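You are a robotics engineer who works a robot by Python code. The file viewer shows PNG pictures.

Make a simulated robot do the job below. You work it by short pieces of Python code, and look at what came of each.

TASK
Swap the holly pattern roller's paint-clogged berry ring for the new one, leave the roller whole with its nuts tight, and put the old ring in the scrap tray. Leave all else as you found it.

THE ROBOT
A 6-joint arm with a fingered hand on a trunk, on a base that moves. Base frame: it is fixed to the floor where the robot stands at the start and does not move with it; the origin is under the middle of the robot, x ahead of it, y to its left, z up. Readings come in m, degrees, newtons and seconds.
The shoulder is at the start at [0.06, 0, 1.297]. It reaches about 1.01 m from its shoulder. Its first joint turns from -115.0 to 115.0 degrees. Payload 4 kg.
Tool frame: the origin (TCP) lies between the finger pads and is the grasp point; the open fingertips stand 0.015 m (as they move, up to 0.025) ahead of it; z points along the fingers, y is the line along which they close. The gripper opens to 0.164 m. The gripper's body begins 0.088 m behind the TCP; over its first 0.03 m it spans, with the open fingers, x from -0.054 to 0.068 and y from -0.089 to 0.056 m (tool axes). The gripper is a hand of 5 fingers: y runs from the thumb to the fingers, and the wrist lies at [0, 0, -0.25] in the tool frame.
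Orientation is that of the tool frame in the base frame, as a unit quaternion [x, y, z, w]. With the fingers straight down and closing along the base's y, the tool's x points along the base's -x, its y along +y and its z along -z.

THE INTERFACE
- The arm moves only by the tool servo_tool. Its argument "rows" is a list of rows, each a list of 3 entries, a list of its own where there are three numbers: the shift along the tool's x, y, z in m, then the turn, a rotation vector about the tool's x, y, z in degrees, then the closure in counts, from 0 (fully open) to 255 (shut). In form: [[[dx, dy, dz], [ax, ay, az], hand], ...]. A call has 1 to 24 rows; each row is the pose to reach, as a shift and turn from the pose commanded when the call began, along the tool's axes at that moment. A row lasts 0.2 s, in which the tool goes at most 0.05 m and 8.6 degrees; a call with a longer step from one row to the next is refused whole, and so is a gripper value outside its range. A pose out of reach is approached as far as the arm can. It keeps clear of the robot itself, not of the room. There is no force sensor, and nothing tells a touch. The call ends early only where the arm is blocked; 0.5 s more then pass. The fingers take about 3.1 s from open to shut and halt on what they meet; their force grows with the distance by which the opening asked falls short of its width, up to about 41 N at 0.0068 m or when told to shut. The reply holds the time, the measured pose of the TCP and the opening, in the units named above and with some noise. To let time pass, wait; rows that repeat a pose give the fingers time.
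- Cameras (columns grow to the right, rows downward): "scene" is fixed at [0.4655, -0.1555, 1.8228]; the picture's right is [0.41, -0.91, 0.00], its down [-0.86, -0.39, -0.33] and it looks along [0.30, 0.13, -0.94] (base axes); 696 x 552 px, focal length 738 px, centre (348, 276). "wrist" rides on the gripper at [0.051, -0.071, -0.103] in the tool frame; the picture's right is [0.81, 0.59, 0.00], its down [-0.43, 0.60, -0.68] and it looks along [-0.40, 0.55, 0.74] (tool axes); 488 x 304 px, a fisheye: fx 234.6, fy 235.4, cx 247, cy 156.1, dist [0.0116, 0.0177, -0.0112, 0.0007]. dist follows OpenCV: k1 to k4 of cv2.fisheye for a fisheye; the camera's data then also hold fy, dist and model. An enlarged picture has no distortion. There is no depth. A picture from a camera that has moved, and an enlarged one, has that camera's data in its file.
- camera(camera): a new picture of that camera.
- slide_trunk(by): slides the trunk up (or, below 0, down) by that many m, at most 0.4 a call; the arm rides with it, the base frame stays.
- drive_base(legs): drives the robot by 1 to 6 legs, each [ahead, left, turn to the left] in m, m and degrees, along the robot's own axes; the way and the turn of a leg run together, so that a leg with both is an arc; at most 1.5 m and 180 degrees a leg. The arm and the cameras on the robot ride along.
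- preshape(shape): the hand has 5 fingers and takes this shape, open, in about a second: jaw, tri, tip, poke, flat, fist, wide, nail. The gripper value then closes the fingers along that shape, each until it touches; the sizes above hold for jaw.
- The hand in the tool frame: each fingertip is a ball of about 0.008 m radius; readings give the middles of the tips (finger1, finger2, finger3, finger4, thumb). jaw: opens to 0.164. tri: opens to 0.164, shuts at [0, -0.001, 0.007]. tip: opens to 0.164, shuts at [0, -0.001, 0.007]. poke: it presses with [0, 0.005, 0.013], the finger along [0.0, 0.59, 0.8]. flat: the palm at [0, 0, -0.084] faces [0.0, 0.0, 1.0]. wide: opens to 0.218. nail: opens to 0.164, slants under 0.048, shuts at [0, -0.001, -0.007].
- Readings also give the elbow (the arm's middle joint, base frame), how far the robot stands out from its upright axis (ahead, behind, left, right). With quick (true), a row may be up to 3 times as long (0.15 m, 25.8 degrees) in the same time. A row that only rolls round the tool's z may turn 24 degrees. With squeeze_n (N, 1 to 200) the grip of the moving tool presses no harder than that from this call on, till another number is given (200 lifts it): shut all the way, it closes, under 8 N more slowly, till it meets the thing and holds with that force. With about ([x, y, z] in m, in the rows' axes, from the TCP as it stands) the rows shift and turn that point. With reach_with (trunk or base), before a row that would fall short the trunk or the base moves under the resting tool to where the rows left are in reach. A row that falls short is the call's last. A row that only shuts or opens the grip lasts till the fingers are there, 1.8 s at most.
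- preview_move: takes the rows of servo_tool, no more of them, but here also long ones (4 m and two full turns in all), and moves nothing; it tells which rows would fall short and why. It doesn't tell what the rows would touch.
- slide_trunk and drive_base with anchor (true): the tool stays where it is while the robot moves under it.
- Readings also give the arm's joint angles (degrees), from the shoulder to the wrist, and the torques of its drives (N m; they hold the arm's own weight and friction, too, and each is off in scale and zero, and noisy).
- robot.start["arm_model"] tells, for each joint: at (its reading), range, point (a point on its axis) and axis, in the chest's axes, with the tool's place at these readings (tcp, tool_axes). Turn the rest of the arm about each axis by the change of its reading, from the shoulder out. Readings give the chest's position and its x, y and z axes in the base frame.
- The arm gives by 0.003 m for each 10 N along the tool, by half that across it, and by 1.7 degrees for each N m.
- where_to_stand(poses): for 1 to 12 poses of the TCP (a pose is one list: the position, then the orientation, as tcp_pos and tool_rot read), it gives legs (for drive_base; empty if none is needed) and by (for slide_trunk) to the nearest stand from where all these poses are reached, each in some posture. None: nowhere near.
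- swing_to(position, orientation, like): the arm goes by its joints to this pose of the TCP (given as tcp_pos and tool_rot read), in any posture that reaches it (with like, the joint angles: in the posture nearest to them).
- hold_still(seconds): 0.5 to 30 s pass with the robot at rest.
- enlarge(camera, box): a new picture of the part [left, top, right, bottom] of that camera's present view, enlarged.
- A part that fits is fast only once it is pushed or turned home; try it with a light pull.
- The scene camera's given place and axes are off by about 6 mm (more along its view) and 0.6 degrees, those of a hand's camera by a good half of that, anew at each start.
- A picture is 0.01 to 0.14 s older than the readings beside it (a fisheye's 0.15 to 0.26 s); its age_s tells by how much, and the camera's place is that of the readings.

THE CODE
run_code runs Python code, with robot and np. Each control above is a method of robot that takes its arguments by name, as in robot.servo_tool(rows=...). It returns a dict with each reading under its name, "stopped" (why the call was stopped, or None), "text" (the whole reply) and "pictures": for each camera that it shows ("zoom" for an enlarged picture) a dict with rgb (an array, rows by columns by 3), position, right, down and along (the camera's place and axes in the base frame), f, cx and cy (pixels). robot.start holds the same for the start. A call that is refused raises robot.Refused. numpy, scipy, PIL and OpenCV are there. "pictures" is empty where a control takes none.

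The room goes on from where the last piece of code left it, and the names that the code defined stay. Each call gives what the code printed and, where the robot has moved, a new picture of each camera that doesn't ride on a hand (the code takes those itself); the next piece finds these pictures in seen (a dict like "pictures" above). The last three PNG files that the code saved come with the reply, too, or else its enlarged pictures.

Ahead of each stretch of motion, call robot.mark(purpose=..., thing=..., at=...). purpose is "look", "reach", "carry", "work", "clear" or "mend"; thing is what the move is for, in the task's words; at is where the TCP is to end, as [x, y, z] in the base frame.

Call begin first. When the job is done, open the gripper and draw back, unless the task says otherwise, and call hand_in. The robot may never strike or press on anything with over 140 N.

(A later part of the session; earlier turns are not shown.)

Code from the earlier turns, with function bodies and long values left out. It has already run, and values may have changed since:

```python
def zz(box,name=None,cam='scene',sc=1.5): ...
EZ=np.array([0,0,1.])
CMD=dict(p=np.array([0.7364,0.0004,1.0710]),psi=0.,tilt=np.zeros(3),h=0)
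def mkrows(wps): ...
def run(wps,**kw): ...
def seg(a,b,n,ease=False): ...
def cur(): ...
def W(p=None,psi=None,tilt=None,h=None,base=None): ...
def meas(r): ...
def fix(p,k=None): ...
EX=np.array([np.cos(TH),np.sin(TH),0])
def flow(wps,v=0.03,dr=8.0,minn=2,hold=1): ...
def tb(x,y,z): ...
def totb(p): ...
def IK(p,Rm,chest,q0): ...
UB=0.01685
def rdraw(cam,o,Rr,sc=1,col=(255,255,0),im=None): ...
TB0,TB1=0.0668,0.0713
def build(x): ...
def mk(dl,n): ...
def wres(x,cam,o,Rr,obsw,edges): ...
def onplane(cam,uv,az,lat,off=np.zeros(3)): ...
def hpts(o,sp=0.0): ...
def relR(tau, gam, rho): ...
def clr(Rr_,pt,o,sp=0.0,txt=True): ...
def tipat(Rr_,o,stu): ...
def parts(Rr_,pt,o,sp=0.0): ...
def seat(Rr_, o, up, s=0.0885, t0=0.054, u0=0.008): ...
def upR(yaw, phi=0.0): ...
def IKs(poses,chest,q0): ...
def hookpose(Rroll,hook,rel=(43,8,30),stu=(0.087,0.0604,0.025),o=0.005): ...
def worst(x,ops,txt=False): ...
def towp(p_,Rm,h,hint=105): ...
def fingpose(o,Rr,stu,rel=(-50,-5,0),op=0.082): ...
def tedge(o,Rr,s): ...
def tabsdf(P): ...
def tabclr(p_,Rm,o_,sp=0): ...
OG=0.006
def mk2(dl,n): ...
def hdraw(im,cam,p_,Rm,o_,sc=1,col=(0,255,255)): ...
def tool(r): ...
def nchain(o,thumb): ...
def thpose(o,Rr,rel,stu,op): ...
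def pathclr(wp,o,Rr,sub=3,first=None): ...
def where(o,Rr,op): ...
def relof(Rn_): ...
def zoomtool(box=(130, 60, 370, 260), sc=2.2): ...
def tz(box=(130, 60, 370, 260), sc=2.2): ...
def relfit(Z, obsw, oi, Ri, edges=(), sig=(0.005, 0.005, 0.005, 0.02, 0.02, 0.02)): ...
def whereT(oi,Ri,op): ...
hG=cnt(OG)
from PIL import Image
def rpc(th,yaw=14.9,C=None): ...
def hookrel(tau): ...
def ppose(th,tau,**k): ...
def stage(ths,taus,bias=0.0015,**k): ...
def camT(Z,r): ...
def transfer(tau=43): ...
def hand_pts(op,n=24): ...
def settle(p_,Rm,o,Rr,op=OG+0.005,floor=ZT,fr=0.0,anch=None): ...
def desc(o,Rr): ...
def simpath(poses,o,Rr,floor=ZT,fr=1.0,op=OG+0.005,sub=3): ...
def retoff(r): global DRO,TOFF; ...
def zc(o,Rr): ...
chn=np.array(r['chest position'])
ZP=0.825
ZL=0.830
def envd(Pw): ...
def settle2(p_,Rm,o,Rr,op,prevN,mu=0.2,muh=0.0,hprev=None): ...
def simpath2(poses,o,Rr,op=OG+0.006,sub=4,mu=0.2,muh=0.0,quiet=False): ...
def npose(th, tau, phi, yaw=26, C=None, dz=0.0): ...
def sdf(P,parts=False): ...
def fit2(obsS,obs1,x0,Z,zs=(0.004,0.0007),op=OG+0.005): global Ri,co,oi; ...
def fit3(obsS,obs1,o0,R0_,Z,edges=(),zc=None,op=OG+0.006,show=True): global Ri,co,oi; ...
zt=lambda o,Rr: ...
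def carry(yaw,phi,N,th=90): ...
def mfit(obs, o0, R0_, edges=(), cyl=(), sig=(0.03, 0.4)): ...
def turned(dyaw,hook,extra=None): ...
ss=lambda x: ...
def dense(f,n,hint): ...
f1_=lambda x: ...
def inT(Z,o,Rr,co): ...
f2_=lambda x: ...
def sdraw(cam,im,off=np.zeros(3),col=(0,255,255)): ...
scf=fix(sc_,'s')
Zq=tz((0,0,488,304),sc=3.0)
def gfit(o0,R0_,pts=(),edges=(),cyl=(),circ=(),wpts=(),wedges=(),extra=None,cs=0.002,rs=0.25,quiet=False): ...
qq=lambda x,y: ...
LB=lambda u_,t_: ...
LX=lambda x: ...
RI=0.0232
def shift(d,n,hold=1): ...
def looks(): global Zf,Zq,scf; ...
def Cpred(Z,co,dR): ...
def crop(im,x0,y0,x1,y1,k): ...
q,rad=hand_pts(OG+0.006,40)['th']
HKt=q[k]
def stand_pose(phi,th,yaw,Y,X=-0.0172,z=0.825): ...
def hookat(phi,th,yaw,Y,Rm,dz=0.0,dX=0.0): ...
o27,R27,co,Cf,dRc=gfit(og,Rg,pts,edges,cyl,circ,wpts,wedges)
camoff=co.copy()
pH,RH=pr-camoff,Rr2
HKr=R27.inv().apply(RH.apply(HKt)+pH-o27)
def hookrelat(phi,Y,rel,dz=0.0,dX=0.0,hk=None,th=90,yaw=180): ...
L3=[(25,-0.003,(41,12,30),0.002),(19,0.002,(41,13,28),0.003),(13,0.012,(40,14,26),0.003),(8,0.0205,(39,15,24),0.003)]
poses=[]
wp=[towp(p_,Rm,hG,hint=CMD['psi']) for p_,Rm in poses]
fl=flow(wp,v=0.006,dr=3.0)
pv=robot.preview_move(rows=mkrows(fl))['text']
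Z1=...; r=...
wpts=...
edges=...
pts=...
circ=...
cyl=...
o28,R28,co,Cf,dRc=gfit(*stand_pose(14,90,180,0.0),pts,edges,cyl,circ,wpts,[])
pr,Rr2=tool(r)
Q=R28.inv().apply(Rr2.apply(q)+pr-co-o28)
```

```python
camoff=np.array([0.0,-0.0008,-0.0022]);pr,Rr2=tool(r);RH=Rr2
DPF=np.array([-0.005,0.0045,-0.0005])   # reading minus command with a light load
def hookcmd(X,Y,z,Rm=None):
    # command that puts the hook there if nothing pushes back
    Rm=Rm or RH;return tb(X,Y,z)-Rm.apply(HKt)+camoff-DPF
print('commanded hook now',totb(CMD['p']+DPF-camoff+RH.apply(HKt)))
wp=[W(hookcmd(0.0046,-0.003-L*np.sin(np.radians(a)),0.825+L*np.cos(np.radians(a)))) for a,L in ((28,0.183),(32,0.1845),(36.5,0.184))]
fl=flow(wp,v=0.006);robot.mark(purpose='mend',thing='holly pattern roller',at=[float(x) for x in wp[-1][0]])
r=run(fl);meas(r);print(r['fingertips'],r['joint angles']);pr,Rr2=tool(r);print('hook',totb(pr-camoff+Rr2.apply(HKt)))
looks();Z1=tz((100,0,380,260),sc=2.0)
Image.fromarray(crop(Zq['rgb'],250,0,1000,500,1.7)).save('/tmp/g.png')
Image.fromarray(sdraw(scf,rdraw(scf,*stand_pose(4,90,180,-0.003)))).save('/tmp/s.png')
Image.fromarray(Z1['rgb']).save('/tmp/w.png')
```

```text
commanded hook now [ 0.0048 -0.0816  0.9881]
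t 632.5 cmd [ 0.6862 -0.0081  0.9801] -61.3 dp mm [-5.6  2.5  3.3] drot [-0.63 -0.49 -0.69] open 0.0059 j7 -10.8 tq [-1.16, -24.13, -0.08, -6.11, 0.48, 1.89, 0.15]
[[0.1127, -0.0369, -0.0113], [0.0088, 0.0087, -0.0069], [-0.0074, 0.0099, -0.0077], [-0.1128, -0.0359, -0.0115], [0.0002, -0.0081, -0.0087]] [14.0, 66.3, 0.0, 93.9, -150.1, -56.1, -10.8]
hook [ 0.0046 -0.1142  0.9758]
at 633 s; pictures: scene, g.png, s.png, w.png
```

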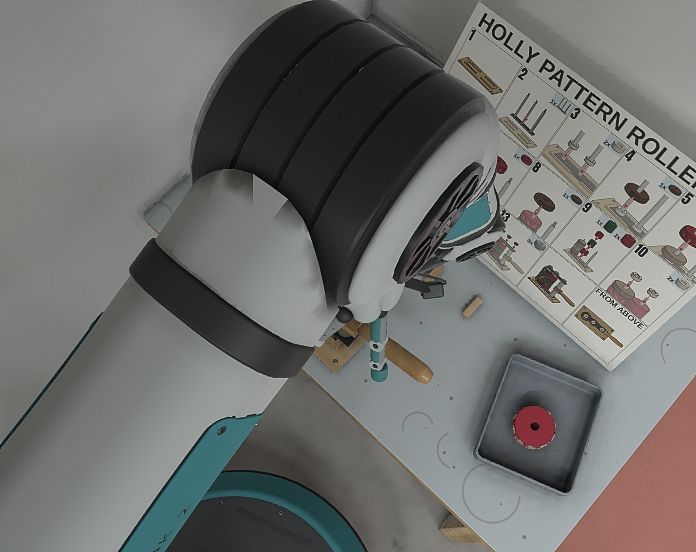

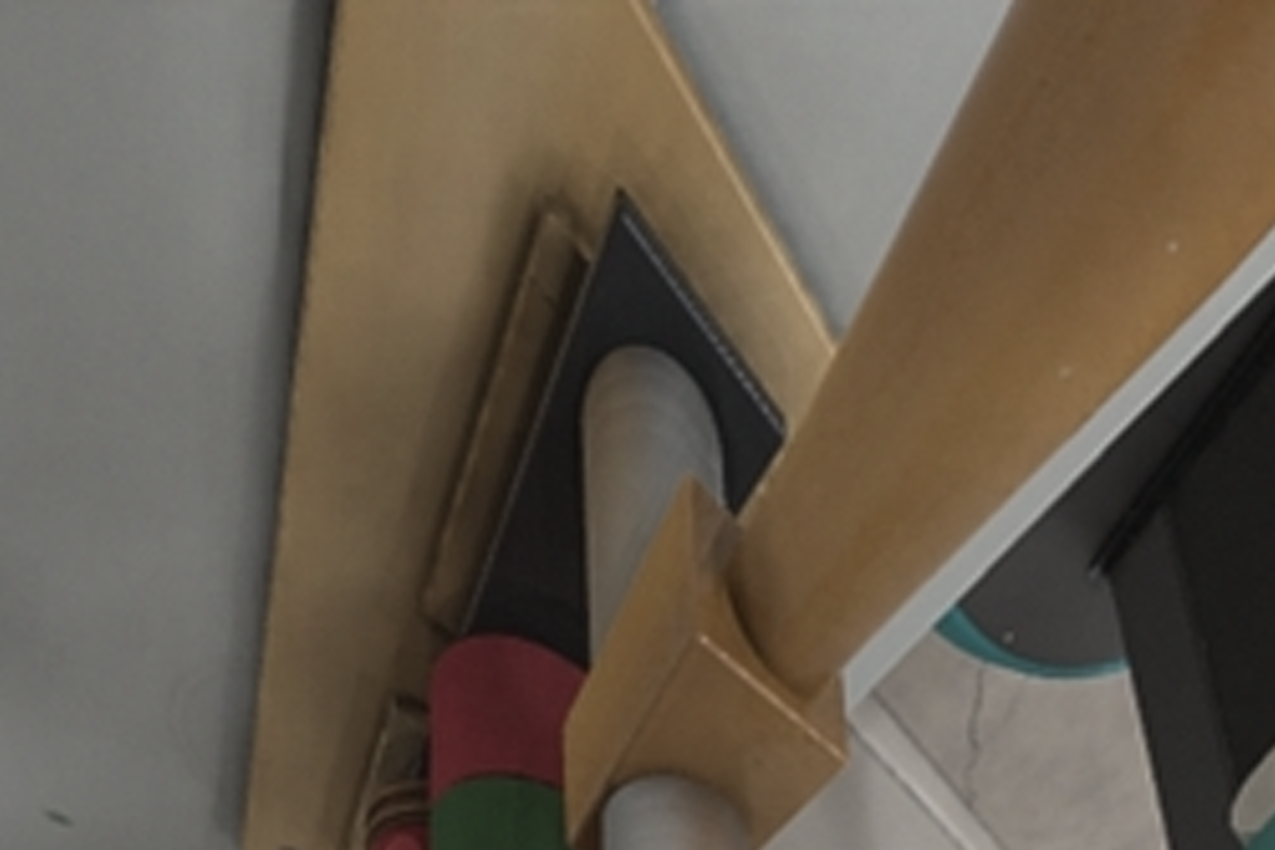

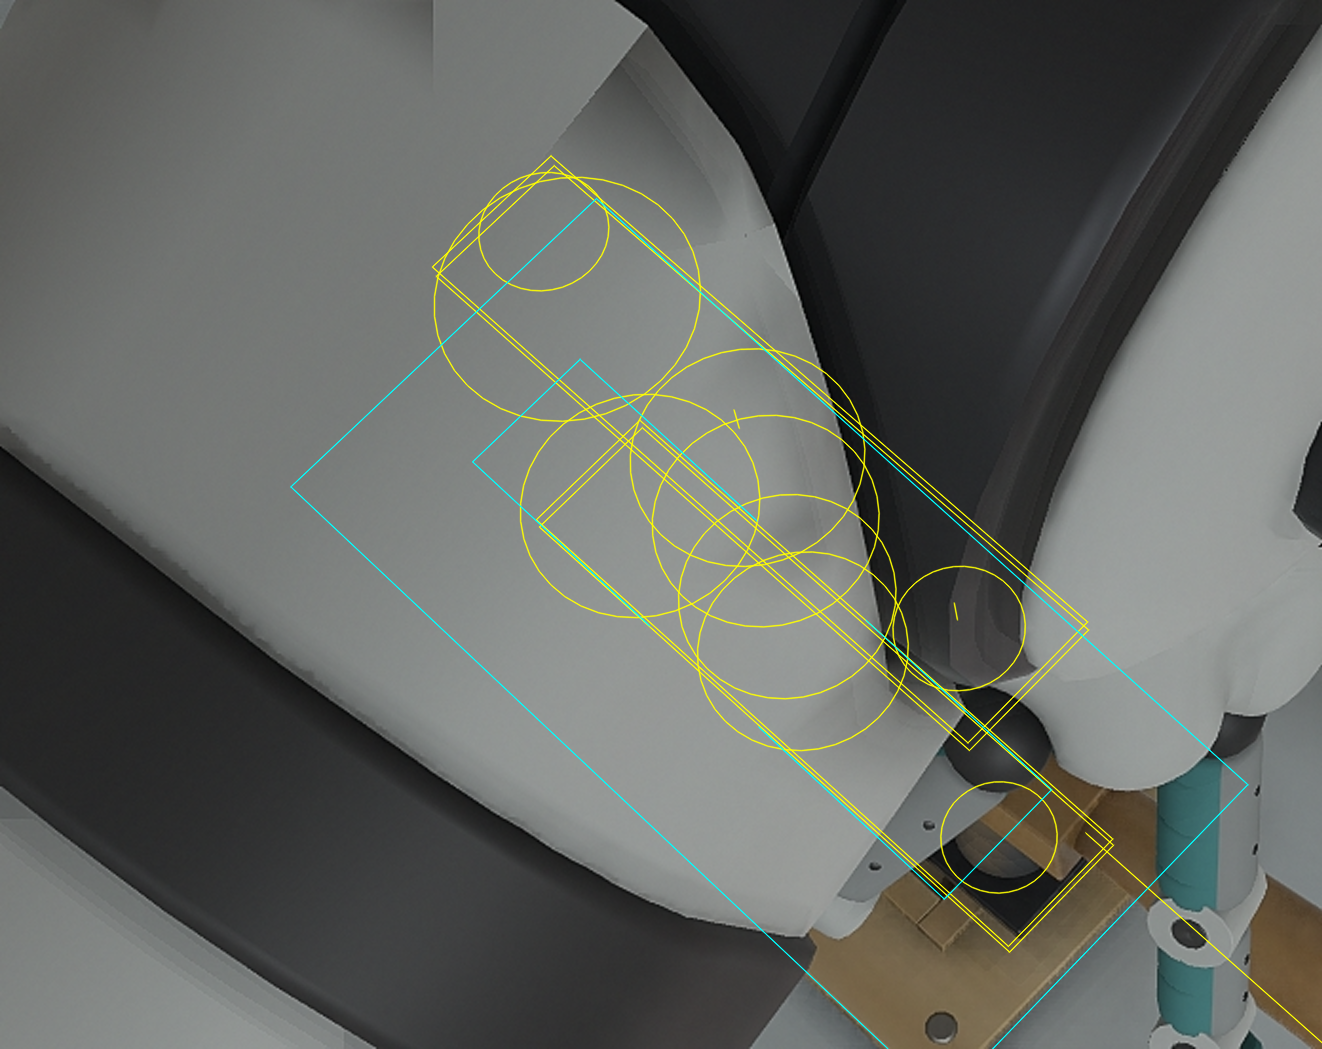

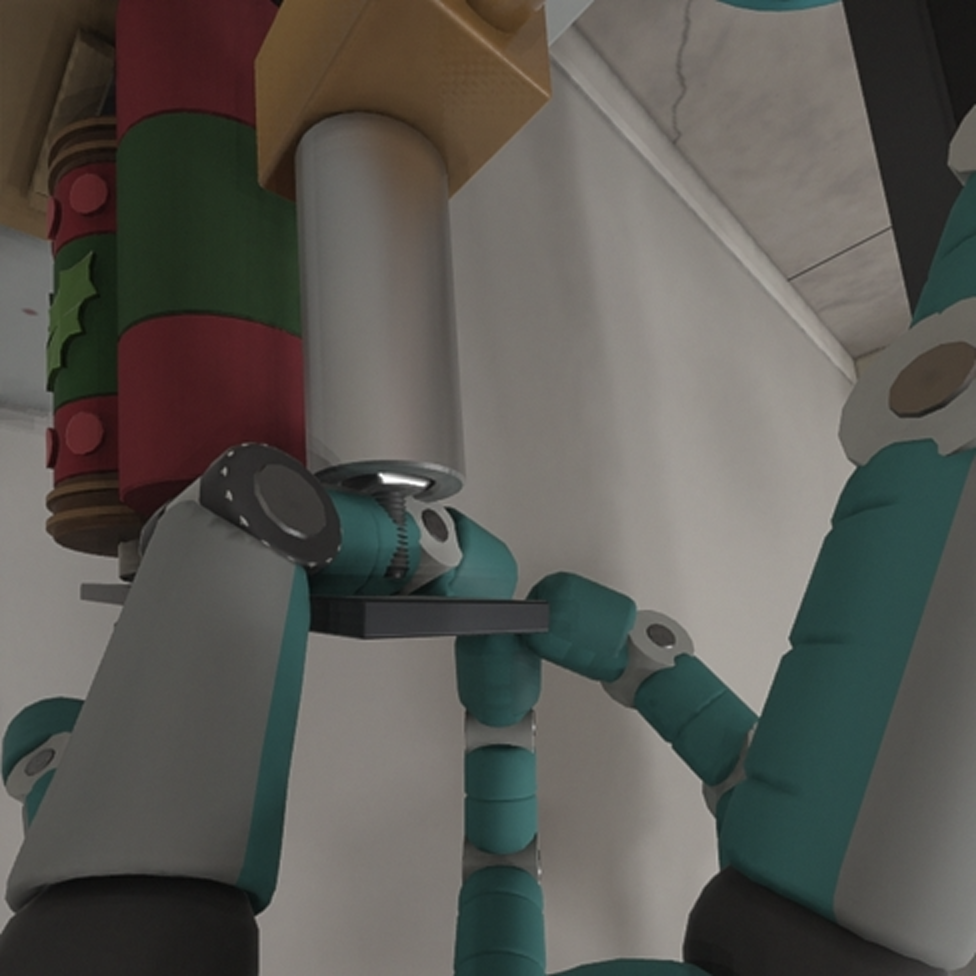

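```python
wpts=[(Zq,tb(0.0246,-0.1407,ZL),qq(548,205)),(Zq,tb(0.0246,-0.0712,ZL),qq(424,607)),(Zq,tb(0.0246,-0.0425,ZL),qq(392,695))]
PX=(tb(0.0493,0,ZP),tb(0.0493,-0.1,ZP));PY=(tb(0.04,-0.1622,ZP),tb(-0.04,-0.1622,ZP))
wedges=[(Zq,*PX,qq(335,0)),(Zq,*PX,qq(246,830)),(Zq,*PY,qq(640,0)),(Zq,*PY,qq(830,345))]
edges=[(Zq,*LB(-UB,-TB1),qq(588,270)),(Zq,*LB(-UB,-TB1),qq(460,630)),(scf,*LB(UB,-TB1),(930,861)),(scf,(0.1317,-TB1,-UB),(0.1317,-TB1,UB),(1080,870))]
pts=[(Zq,(0.1317,-TB0,-UB),qq(622,215)),(Zq,(0.1317,-TB1,-UB),qq(620,186)),(Zq,(0.1317,-TB0,UB),qq(782,437)),(scf,(0.1317,-TB1,UB),(1018,936))]
circ=[(Z1,0.0524,RI,0.0222,p) for p in ((150,318),(220,314),(290,329))]+[(Z1,0.0524,RI,-0.0222,p) for p in ((160,112),(220,114))]+[(Z1,0.1127,0.013,TB0,p) for p in ((320,470),(390,461),(450,467))]+[(Zq,0.1127,0.013,-TB0,qq(640,344)),(scf,0.1127,0.013,-TB0,(1005,878))]
cyl=[(Z1,0.0524,RI,p) for p in ((117,150),(120,490))]+[(Z1,0.1127,0.013,p) for p in ((297,170),(307,465),(447,180),(465,475))]+[(Zq,0.1127,0.013,qq(*p)) for p in ((583,420),(722,470))]
foot=lambda o,Rr:[((o+Rr.apply([-0.019,-TB1,u_]))[2]-ZP)/0.0007 for u_ in (-UB,UB)]
o29,R29,co,Cf,dRc=gfit(*stand_pose(5,90,180,-0.002),pts,edges,cyl,circ,wpts,wedges,extra=foot)
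pr,Rr2=tool(r);Q=R29.inv().apply(Rr2.apply(q)+pr-co-o29);print((Q[[0,20,39,49,60,79]]*1000).round(1),relof(R29.inv()*Rr2).round(1),totb(pr-co+Rr2.apply(HKt)))
Zt=tz((185,110,275,180),sc=2.0);Image.fromarray(Zt['rgb']).save('/tmp/w.png')
s2=fix(zz((310,315,370,365),sc=1.5),'s');Image.fromarray(sdraw(s2,rdraw(s2,o29,R29))).save('/tmp/s.png')
```

```text
cost 9.1 co [-0.1 -0.4 -3.1] [-0.13  0.04  0.03] [-0.6 -0.9 -0.5 -0.2  0.6  0.5 -0.4  0.9  0.2  0.1 -0.9 -0.2  0.1  1.5 -1.6 -0.4  0.2 -0.5 -1.  -0.1  0.4  0.9  0.3  0.4  0.6 -0.6 -0.1 -0.7 -0.6  0.4  0.7  0.2  0.3 -0.4  0.8  2.2 -1.1  1.  -0.
  0.5  0.8  0.1]
yaw -178.5 phi 4.3 th 90.9 far [array([ 0.0198, -0.1515,  0.8368]), array([-0.0139, -0.1524,  0.8363])] near [array([ 0.0158, -0.0013,  0.8256]), array([-0.0179, -0.0022,  0.8251])]
[[ 99.   76.5  21.4]
 [100.6  72.7  11.3]
 [102.   69.1   1.7]
 [104.9  71.2  -5. ]
 [108.3  73.9 -13.1]
 [114.3  78.5 -27.2]] [39.  16.6 20.3] [ 0.0048 -0.1145  0.9767]
at 633 s; pictures: w.png, s.png
```

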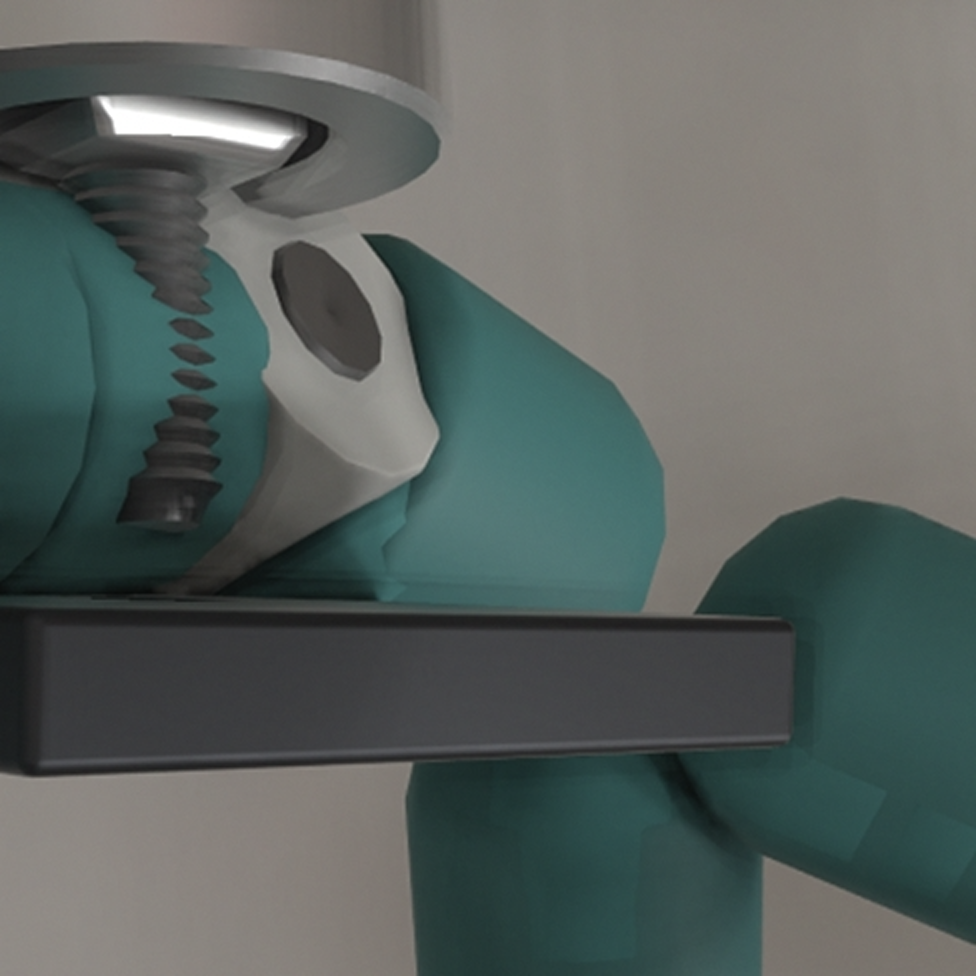

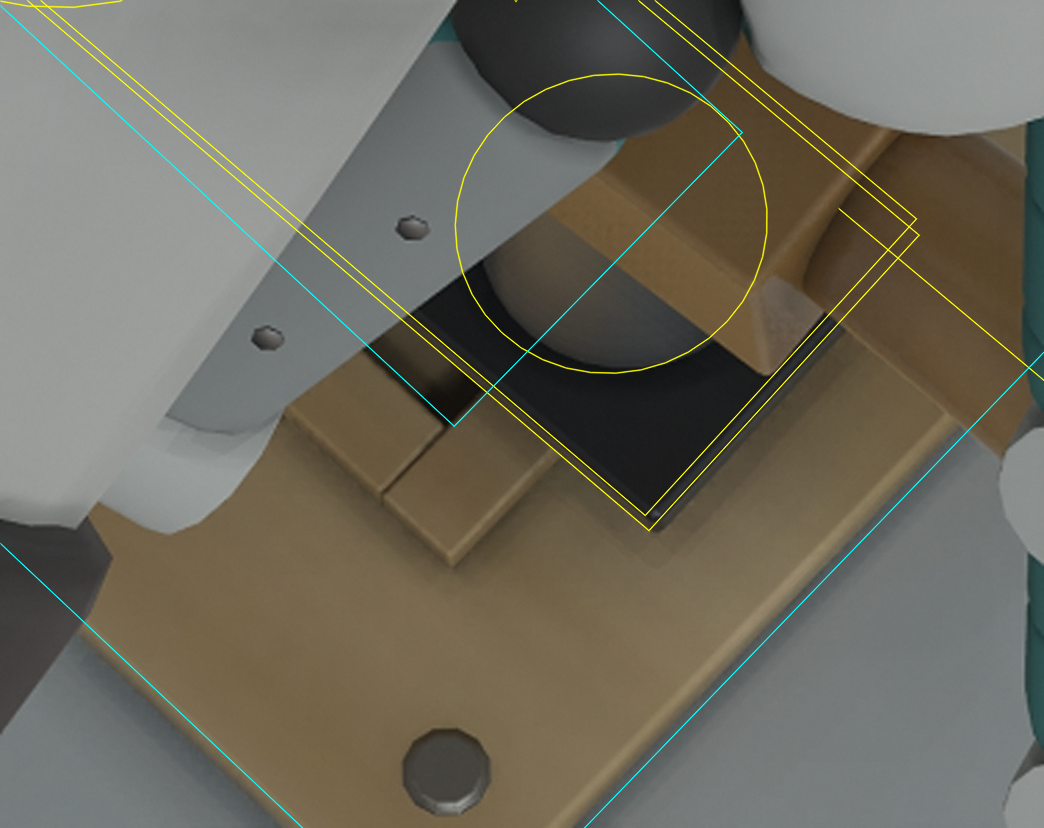

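```python
camoff=np.array([0.0,-0.0005,-0.0028]);RH=tool(r)[1]
def hk_now(): return totb(CMD['p']+DPF-camoff+RH.apply(HKt))
print('commanded hook now',hk_now())
def pushto(X,Y,z,n=6,Rm=None):
    global r
    w_=W(hookcmd(X,Y,z));robot.mark(purpose='mend',thing='holly pattern roller',at=[float(x) for x in w_[0]])
    r=run(seg(cur(),w_,n,ease=True)+[w_]*2);meas(r);pr,Rr2=tool(r);print(r['fingertips'][4],'hook',totb(pr-camoff+Rr2.apply(HKt)).round(4),'cmd',(X,Y,z))
pushto(0.002,-0.107,0.9695)
s2=fix(zz((310,315,370,365),sc=1.5),'s');Image.fromarray(sdraw(s2,rdraw(s2,o29,R29))).save('/tmp/s.png')
Z1=tz((100,0,380,260),sc=2.0);Image.fromarray(Z1['rgb']).save('/tmp/w.png')
```

```text
commanded hook now [ 0.0046 -0.1125  0.9726]
t 634.2 cmd [ 0.6855 -0.0022  0.977 ] -61.3 dp mm [-4.6 -1.3  4.8] drot [ 0.11 -0.06 -0.31] open 0.006 j7 -10.2 tq [-3.77, -21.07, -0.21, -5.31, 1.32, 1.81, -0.08]
[0.0002, -0.0081, -0.0087] hook [ 0.0043 -0.1127  0.9754] cmd (0.002, -0.107, 0.9695)
at 634 s; pictures: scene, s.png, w.png
```

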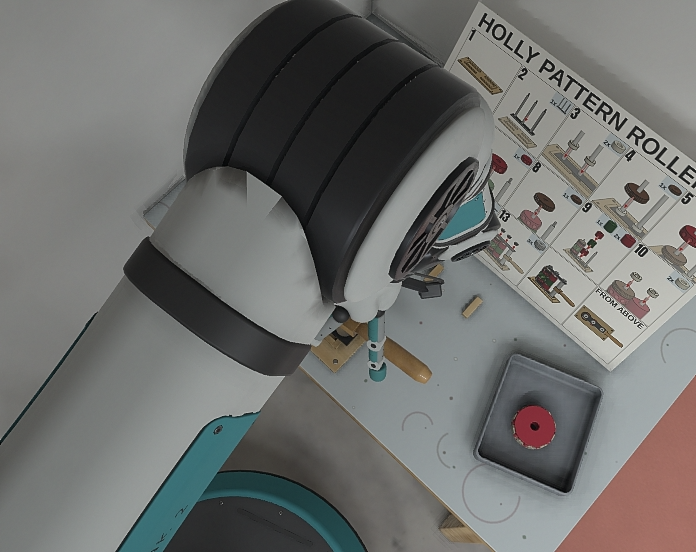

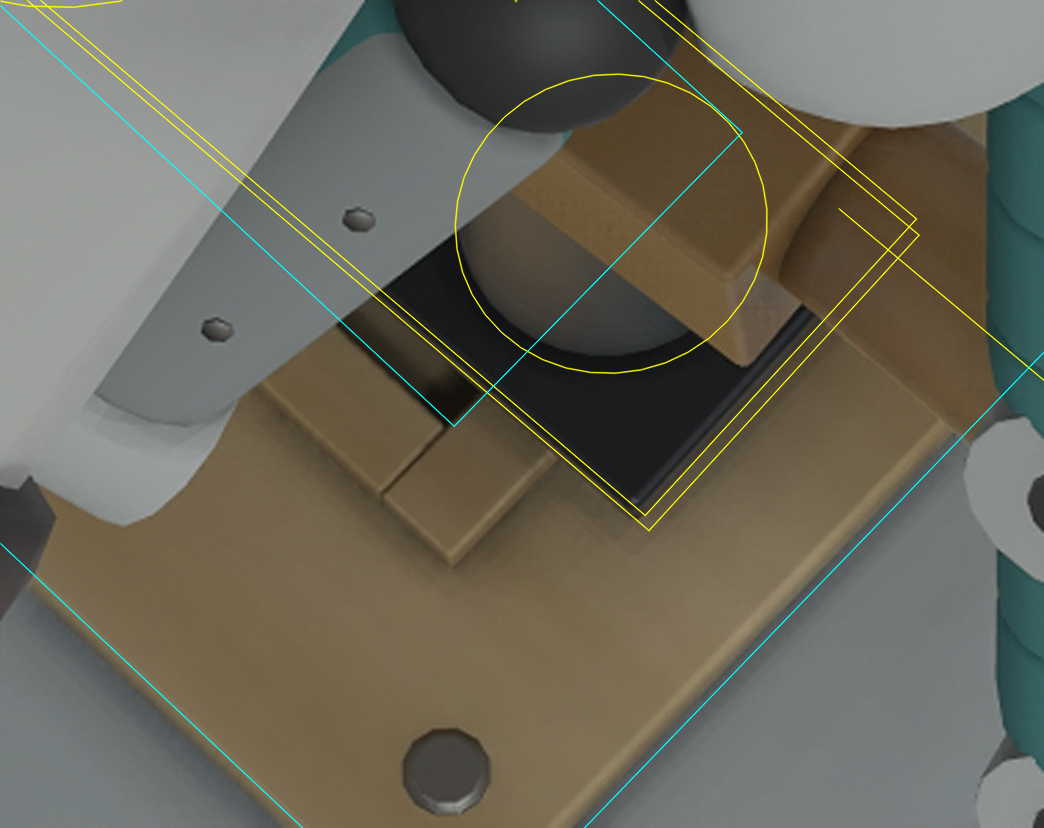

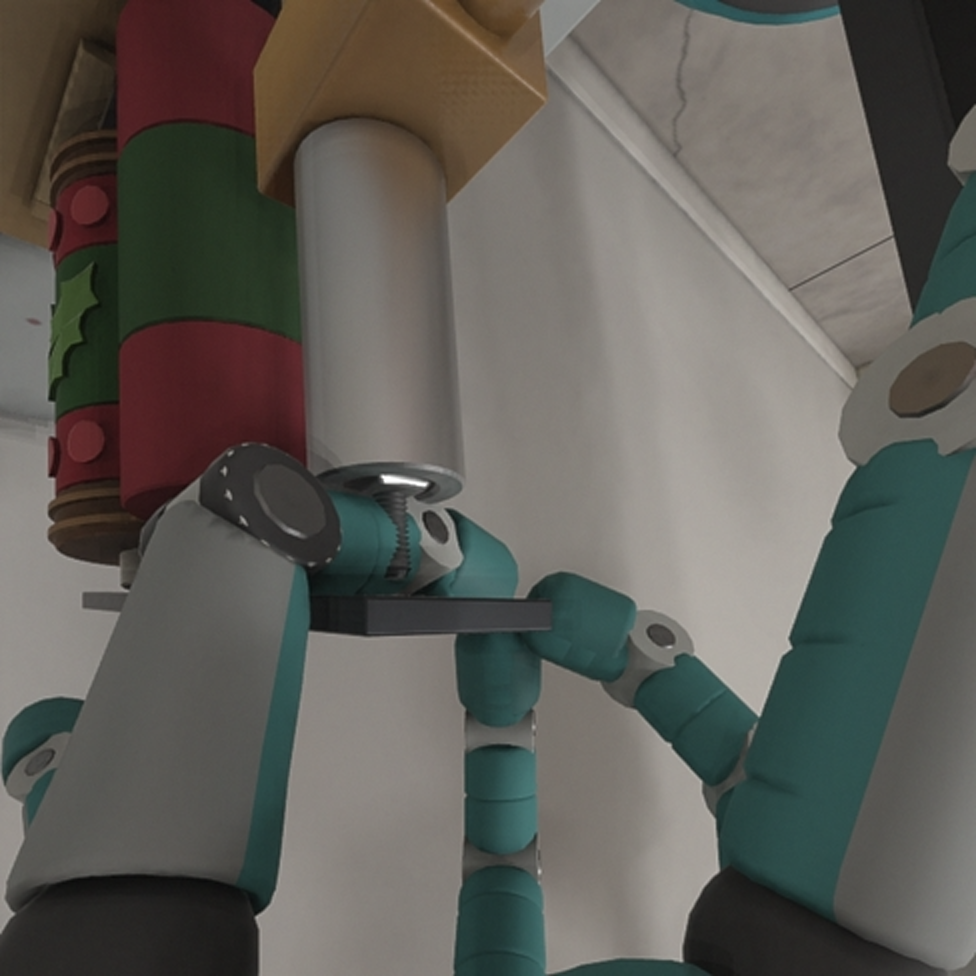

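```python
pushto(0.0005,-0.097,0.9705,n=8)
s2=fix(zz((305,310,365,360),sc=1.5),'s');Image.fromarray(sdraw(s2,rdraw(s2,o29,R29))).save('/tmp/s.png')
Z1=tz((100,0,380,260),sc=2.0);Image.fromarray(Z1['rgb']).save('/tmp/w.png')
Zq=tz((0,0,488,304),sc=3.0);Image.fromarray(crop(Zq['rgb'],250,0,1000,500,1.7)).save('/tmp/g.png')
```

```text
t 636.7 cmd [0.6874 0.0078 0.978 ] -61.3 dp mm [-2.5  4.1 -1. ] drot [ 0.19  0.27 -0.32] open 0.0072 j7 -9.8 tq [0.25, -27.31, -0.18, -3.83, -0.02, -1.47, 0.04]
[-0.0006, -0.0158, -0.0035] hook [ 0.0031 -0.0968  0.9707] cmd (0.0005, -0.097, 0.9705)
at 637 s; pictures: scene, s.png, w.png, g.png
```

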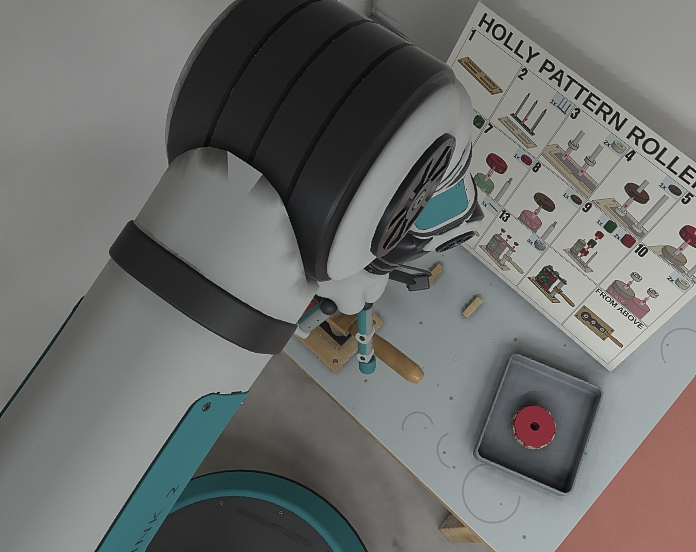

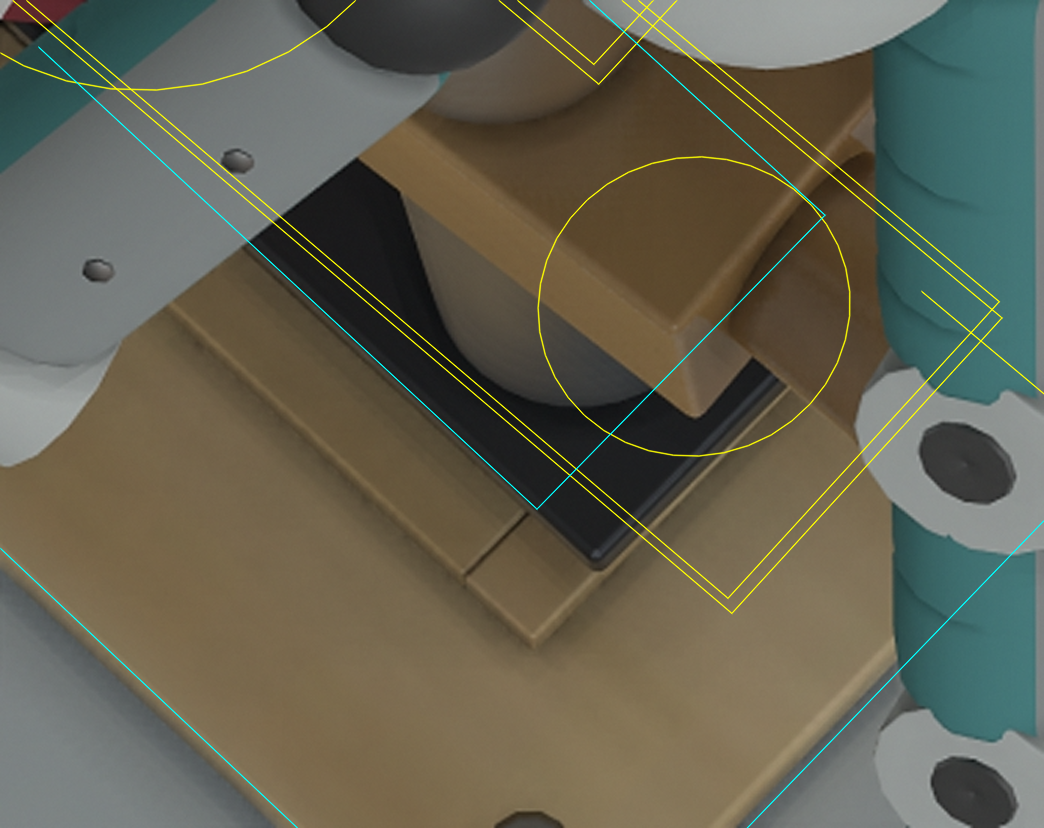

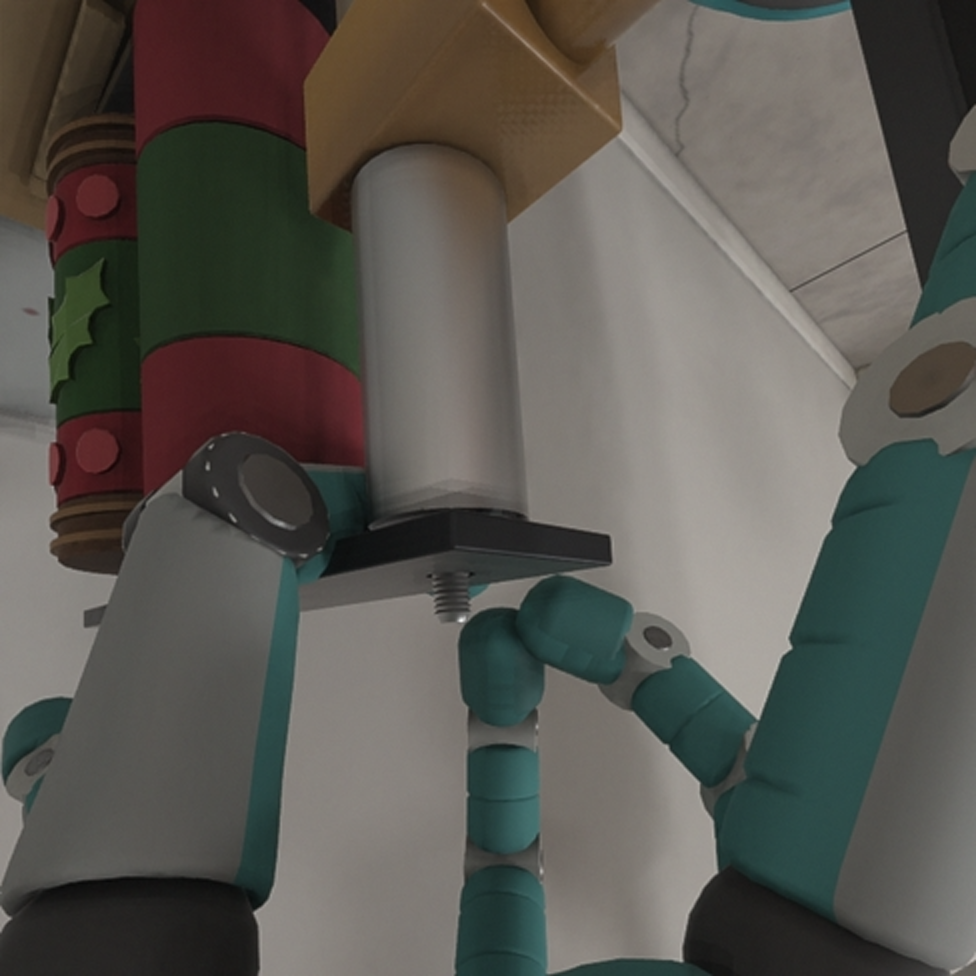

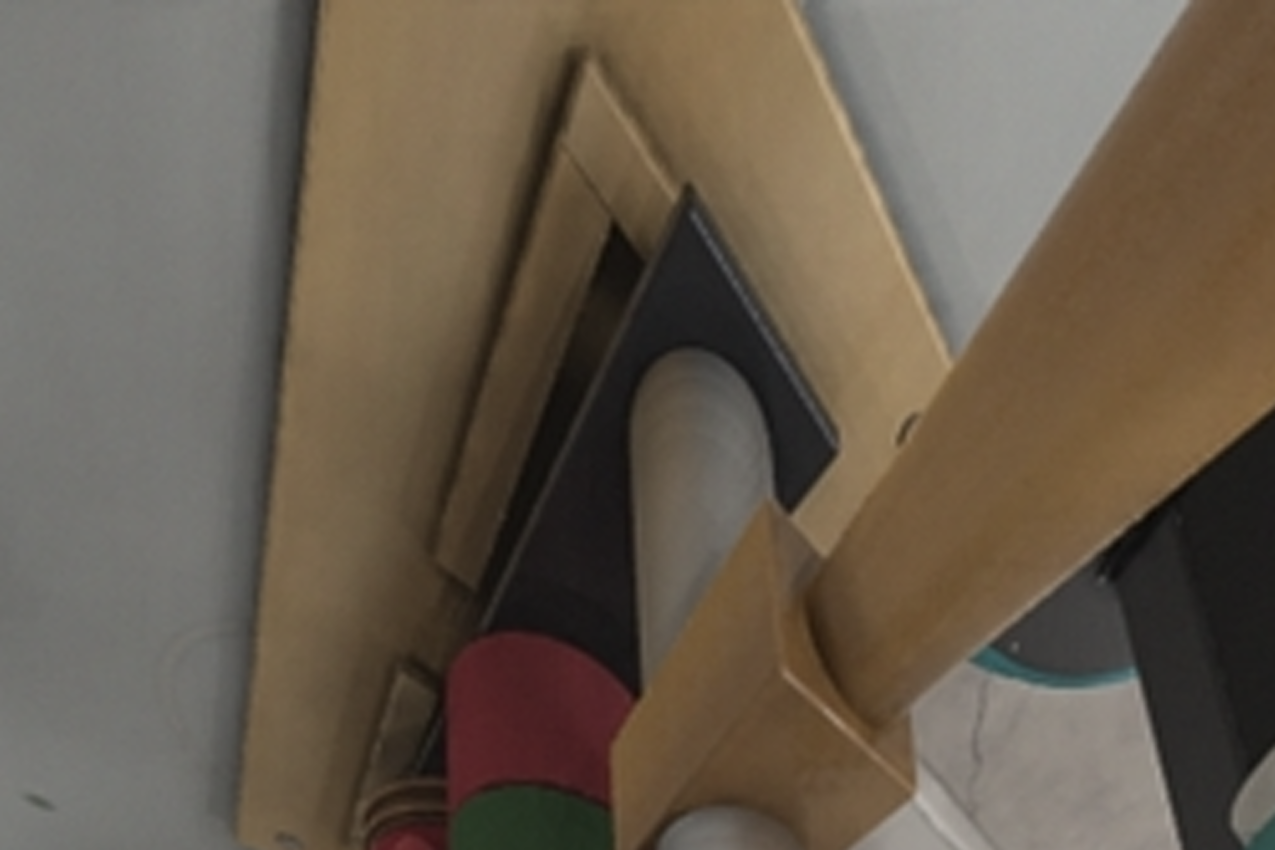

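```python
wpts=[(Zq,tb(0.0246,-0.1407,ZL),qq(586,55)),(Zq,tb(0.0175,-0.1326,ZL),qq(612,220)),(Zq,tb(0.0246,-0.0712,ZL),qq(436,562)),(Zq,tb(0.0175,-0.0712,ZL),qq(477,594)),(Zq,tb(0.0246,-0.0425,ZL),qq(402,660))]
wedges=[(Zq,*PX,qq(320,0)),(Zq,*PX,qq(237,830)),(Zq,*PY,qq(797,0)),(Zq,*PY,qq(948,360))]
edges=[(Zq,*LB(-UB,-TB1),qq(648,260)),(Zq,*LB(-UB,-TB1),qq(479,625)),(s2,*LB(UB,-TB0),(255,240))]
pts=[(Zq,(0.1317,-TB0,-UB),qq(691,210)),(Zq,(0.1317,-TB1,-UB),qq(688,182)),(Zq,(0.1317,-TB0,UB),qq(837,455)),(s2,(0.1317,-TB1,UB),(598,571)),(s2,(0.1317,-TB0,UB),(595,556)),(Z1,(0.1127,0.0802,0),(451,620))]
circ=[(Z1,0.0524,RI,0.0222,p) for p in ((170,341),(240,335),(330,352))]+[(Z1,0.0524,RI,-0.0222,p) for p in ((190,124),(250,127))]+[(Zq,0.1127,0.013,-TB0,qq(692,347)),(s2,0.1127,0.013,-TB0,(570,406))]
cyl=[(Z1,0.0524,RI,p) for p in ((135,150),(143,480))]+[(Z1,0.1127,0.013,p) for p in ((353,200),(371,500),(507,210),(526,500))]+[(Zq,0.1127,0.013,qq(*p)) for p in ((631,420),(772,470))]
foot=lambda o,Rr:[(min((o+Rr.apply([-0.019,-TB1,u_]))[2] for u_ in (-UB,UB))-ZP)/0.0007]
o30,R30,co,Cf,dRc=gfit(*stand_pose(5,90,180,0.008),pts,edges,cyl,circ,wpts,wedges,extra=foot)
pr,Rr2=tool(r);Q=R30.inv().apply(Rr2.apply(q)+pr-co-o30);print((Q[[0,20,39,49,60,79]]*1000).round(1),relof(R30.inv()*Rr2).round(1),totb(pr-co+Rr2.apply(HKt)))
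print(clr(R30.inv()*Rr2,R30.inv().apply(pr-co-o30),OG+0.008))
Image.fromarray(sdraw(s2,rdraw(s2,o30,R30))).save('/tmp/s.png')
Image.fromarray(crop(sdraw(Cf(Zq),rdraw(Cf(Zq),o30,R30)),250,0,1000,800,1.4)).save('/tmp/g.png')
```

```text
cost 26.1 co [ 0.3 -2.1 -1.3] [-0.05  0.16 -0.06] [-0.4 -0.2 -0.2 -0.1  0.4  0.5  1.5  2.7  1.   2.6  1.2 -2.  -0.3  0.5 -0.5 -0.7  0.1 -2.3 -2.5  1.   0.  -1.9 -0.2 -1.  -0.9 -2.2  0.6  0.1 -1.   2.4  1.5  0.3  0.5 -2.   0.9 -1.3 -0.2 -2.2  0.6
  3.  -1.4  0.   0.4  1.4  0.2]
yaw 178.5 phi 5.5 th 92.2 far [array([ 0.0138, -0.1448,  0.8408]), array([-0.0199, -0.144 ,  0.8395])] near [array([0.0178, 0.0052, 0.8265]), array([-0.0159,  0.006 ,  0.8251])]
[[ 90.6  67.2  17.4]
 [ 91.6  63.2   7.2]
 [ 92.6  59.5  -2.4]
 [ 95.1  61.6  -9.2]
 [ 98.1  64.2 -17.6]
 [103.4  68.6 -32. ]] [39.6 13.9 20.4] [ 0.0022 -0.0954  0.9692]
f1 han 20.3 | f2 top 20.8 | f3 top 20.2 | f4 nut0 4.4 | th top -9.3 tube -2.2 ink 8.0
at 637 s; pictures: s.png, g.png
```

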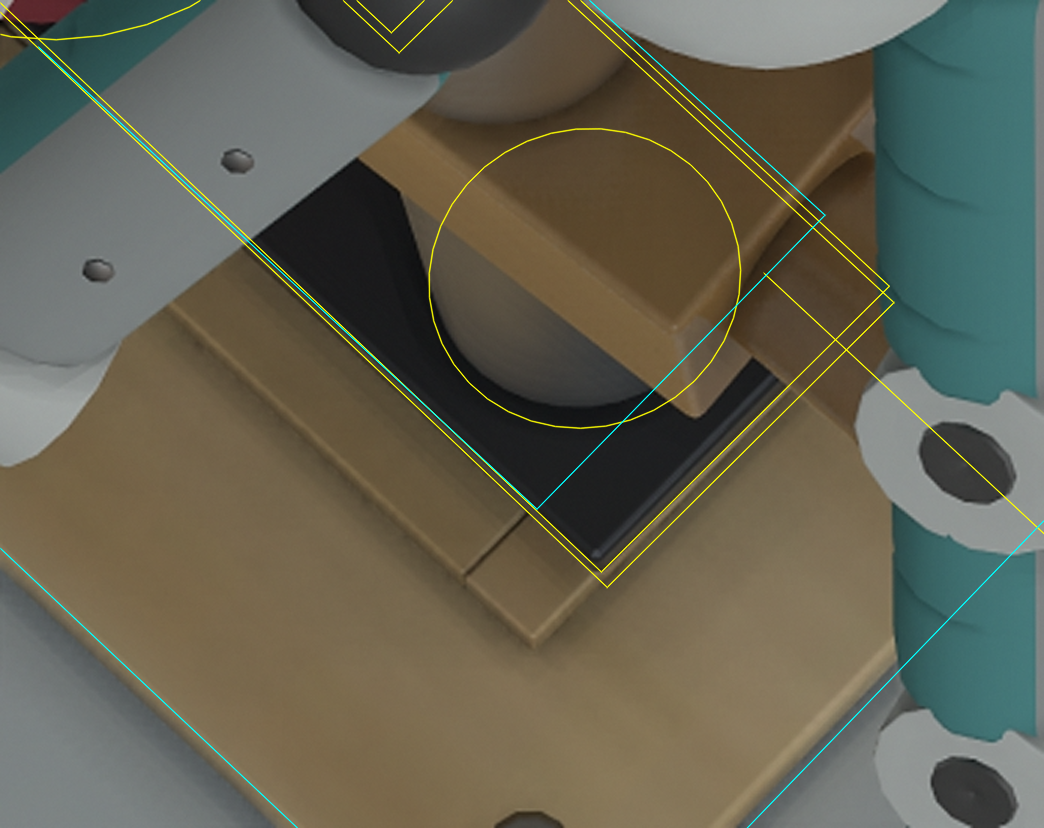

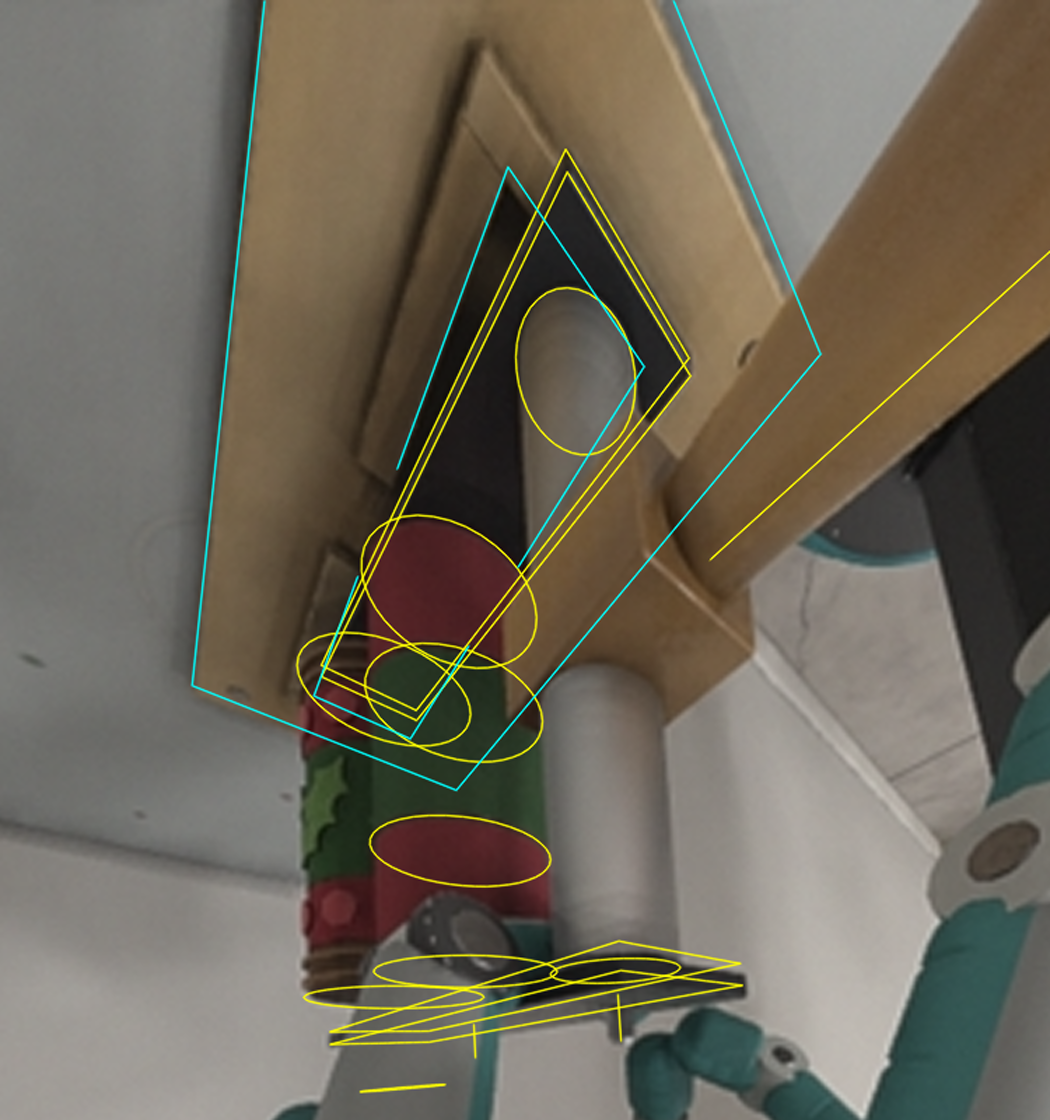

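```python
HA=np.radians(-15)
s2b=fix(zz((305,310,365,360),sc=1.5),'s');Zqb=tz((0,0,488,304),sc=3.0)
print('change',np.abs(s2b['rgb'].astype(float)-s2['rgb']).mean(),np.abs(Zqb['rgb'].astype(float)-Zq['rgb']).mean())
Image.fromarray(sdraw(s2b,rdraw(s2b,o30,R30))).save('/tmp/s.png');Image.fromarray(crop(Zqb['rgb'],250,0,1000,500,1.7)).save('/tmp/g.png')
o_,R_=stand_pose(2.1,90,180,0.006)
for rel in ((40,14,20),(40,16,28),(40,18,32),(43,18,36),(46,18,40),(35,20,30)):
    for t in (0.055,0.045,0.035):
        Rn_=relR(*rel);pt=np.array([0.0835,t,-0.002])-Rn_.apply(hand_pts(OG+0.002)['th'][0][23])
        print(rel,t,clr(Rn_,pt,OG+0.002))
    print(IK(o_+R_.apply(pt),R_*Rn_,chn,r['joint angles']))
```

```text
change 6.135856068879141 14.598630178317258
(40, 14, 20) 0.055 f1 top 22.4 | f2 top 15.4 | f3 top 13.8 | f4 nut0 5.1 | th top -5.6 ink -1.7 tube 6.5
(40, 14, 20) 0.045 f1 han 17.9 | f2 top 14.9 | f3 top 11.4 | f4 nut0 2.1 | th ink -1.7 top 4.3 tube 6.5
(40, 14, 20) 0.035 f1 han 13.7 | f2 top 17.0 | f3 top 12.1 | f4 top -2.0 | th ink -1.7 tube 6.5 w1 8.8
(array([  12.3,   74.1,    0. ,   85.5, -148.7,  -59.3,  -11.4]), np.float64(0.0))
(40, 16, 28) 0.055 f1 han 17.1 | f2 top 16.0 | f3 top 14.3 | f4 nut0 13.1 | th top -5.1 ink -1.6 tube 5.8
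(40, 16, 28) 0.045 f1 han 13.6 | f2 top 16.0 | f3 top 12.1 | f4 nut0 6.2 | th ink -1.6 top 4.8 tube 5.8
(40, 16, 28) 0.035 f1 han 10.0 | f2 top 18.9 | f3 top 12.9 | f4 nut0 2.8 | th ink -1.6 tube 5.8 w1 8.9
(array([  15.3,   74.8,    0. ,   87. , -142. ,  -59.4,  -21.9]), np.float64(0.0))
(40, 18, 32) 0.055 f1 han 15.9 | f2 top 16.5 | f3 top 14.4 | f4 nut0 18.8 | th top -4.8 ink -1.6 tube 5.3
(40, 18, 32) 0.045 f1 han 13.0 | f2 top 16.8 | f3 top 12.5 | f4 nut0 11.1 | th ink -1.7 top 5.1 tube 5.3
(40, 18, 32) 0.035 f1 han 9.4 | f2 top 20.1 | f3 top 13.3 | f4 nut0 5.6 | th ink -1.7 tube 5.3 w1 8.8
(array([  17. ,   75.2,    0. ,   88.1, -137.9,  -59.5,  -27.2]), np.float64(0.0))
(43, 18, 36) 0.055 f1 han 12.1 | f2 top 15.9 | f3 top 14.5 | f4 nut0 23.7 | th top -5.3 ink -1.4 tube 5.4
(43, 18, 36) 0.045 f1 han 8.6 | f2 top 16.2 | f3 top 12.1 | f4 nut0 14.8 | th ink -1.5 top 4.6 tube 5.4
(43, 18, 36) 0.035 f1 han 5.0 | f2 top 19.5 | f3 top 12.6 | f4 nut0 7.2 | th ink -1.5 tube 5.4 w1 9.0
(array([  18.3,   77.7,    0. ,   84.8, -137.9,  -64.4,  -30.2]), np.float64(0.0))
(46, 18, 40) 0.055 f1 han 7.7 | f2 top 15.3 | f3 top 14.5 | f4 nut0 29.0 | th top -5.6 ink -1.3 tube 5.7
(46, 18, 40) 0.045 f1 han 4.0 | f2 top 15.6 | f3 top 11.7 | f4 nut0 19.6 | th ink -1.3 top 4.3 tube 5.7
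(46, 18, 40) 0.035 f1 han -1.0 | f2 top 18.9 | f3 top 12.0 | f4 nut0 10.7 | th ink -1.3 tube 5.7 w1 9.2
(array([  19.4,   80.4,    0. ,   81.1, -138.2,  -69.4,  -32.9]), np.float64(0.0))
(35, 20, 30) 0.055 f1 blk 20.3 | f2 top 17.8 | f3 top 14.2 | f4 nut0 18.6 | th top -3.4 ink -2.2 tube 4.3
(35, 20, 30) 0.045 f1 han 18.5 | f2 top 18.6 | f3 top 13.3 | f4 nut0 11.9 | th ink -2.3 top 4.2 tube 4.3
(35, 20, 30) 0.035 f1 han 15.5 | f2 top 22.5 | f3 ink 12.2 | f4 nut0 7.9 | th ink -2.3 tube 4.3 top 7.2
(array([  16.3,   72. ,    0. ,   94. , -133.2,  -51.8,  -28.4]), np.float64(0.0))
at 637 s; pictures: s.png, g.png
```

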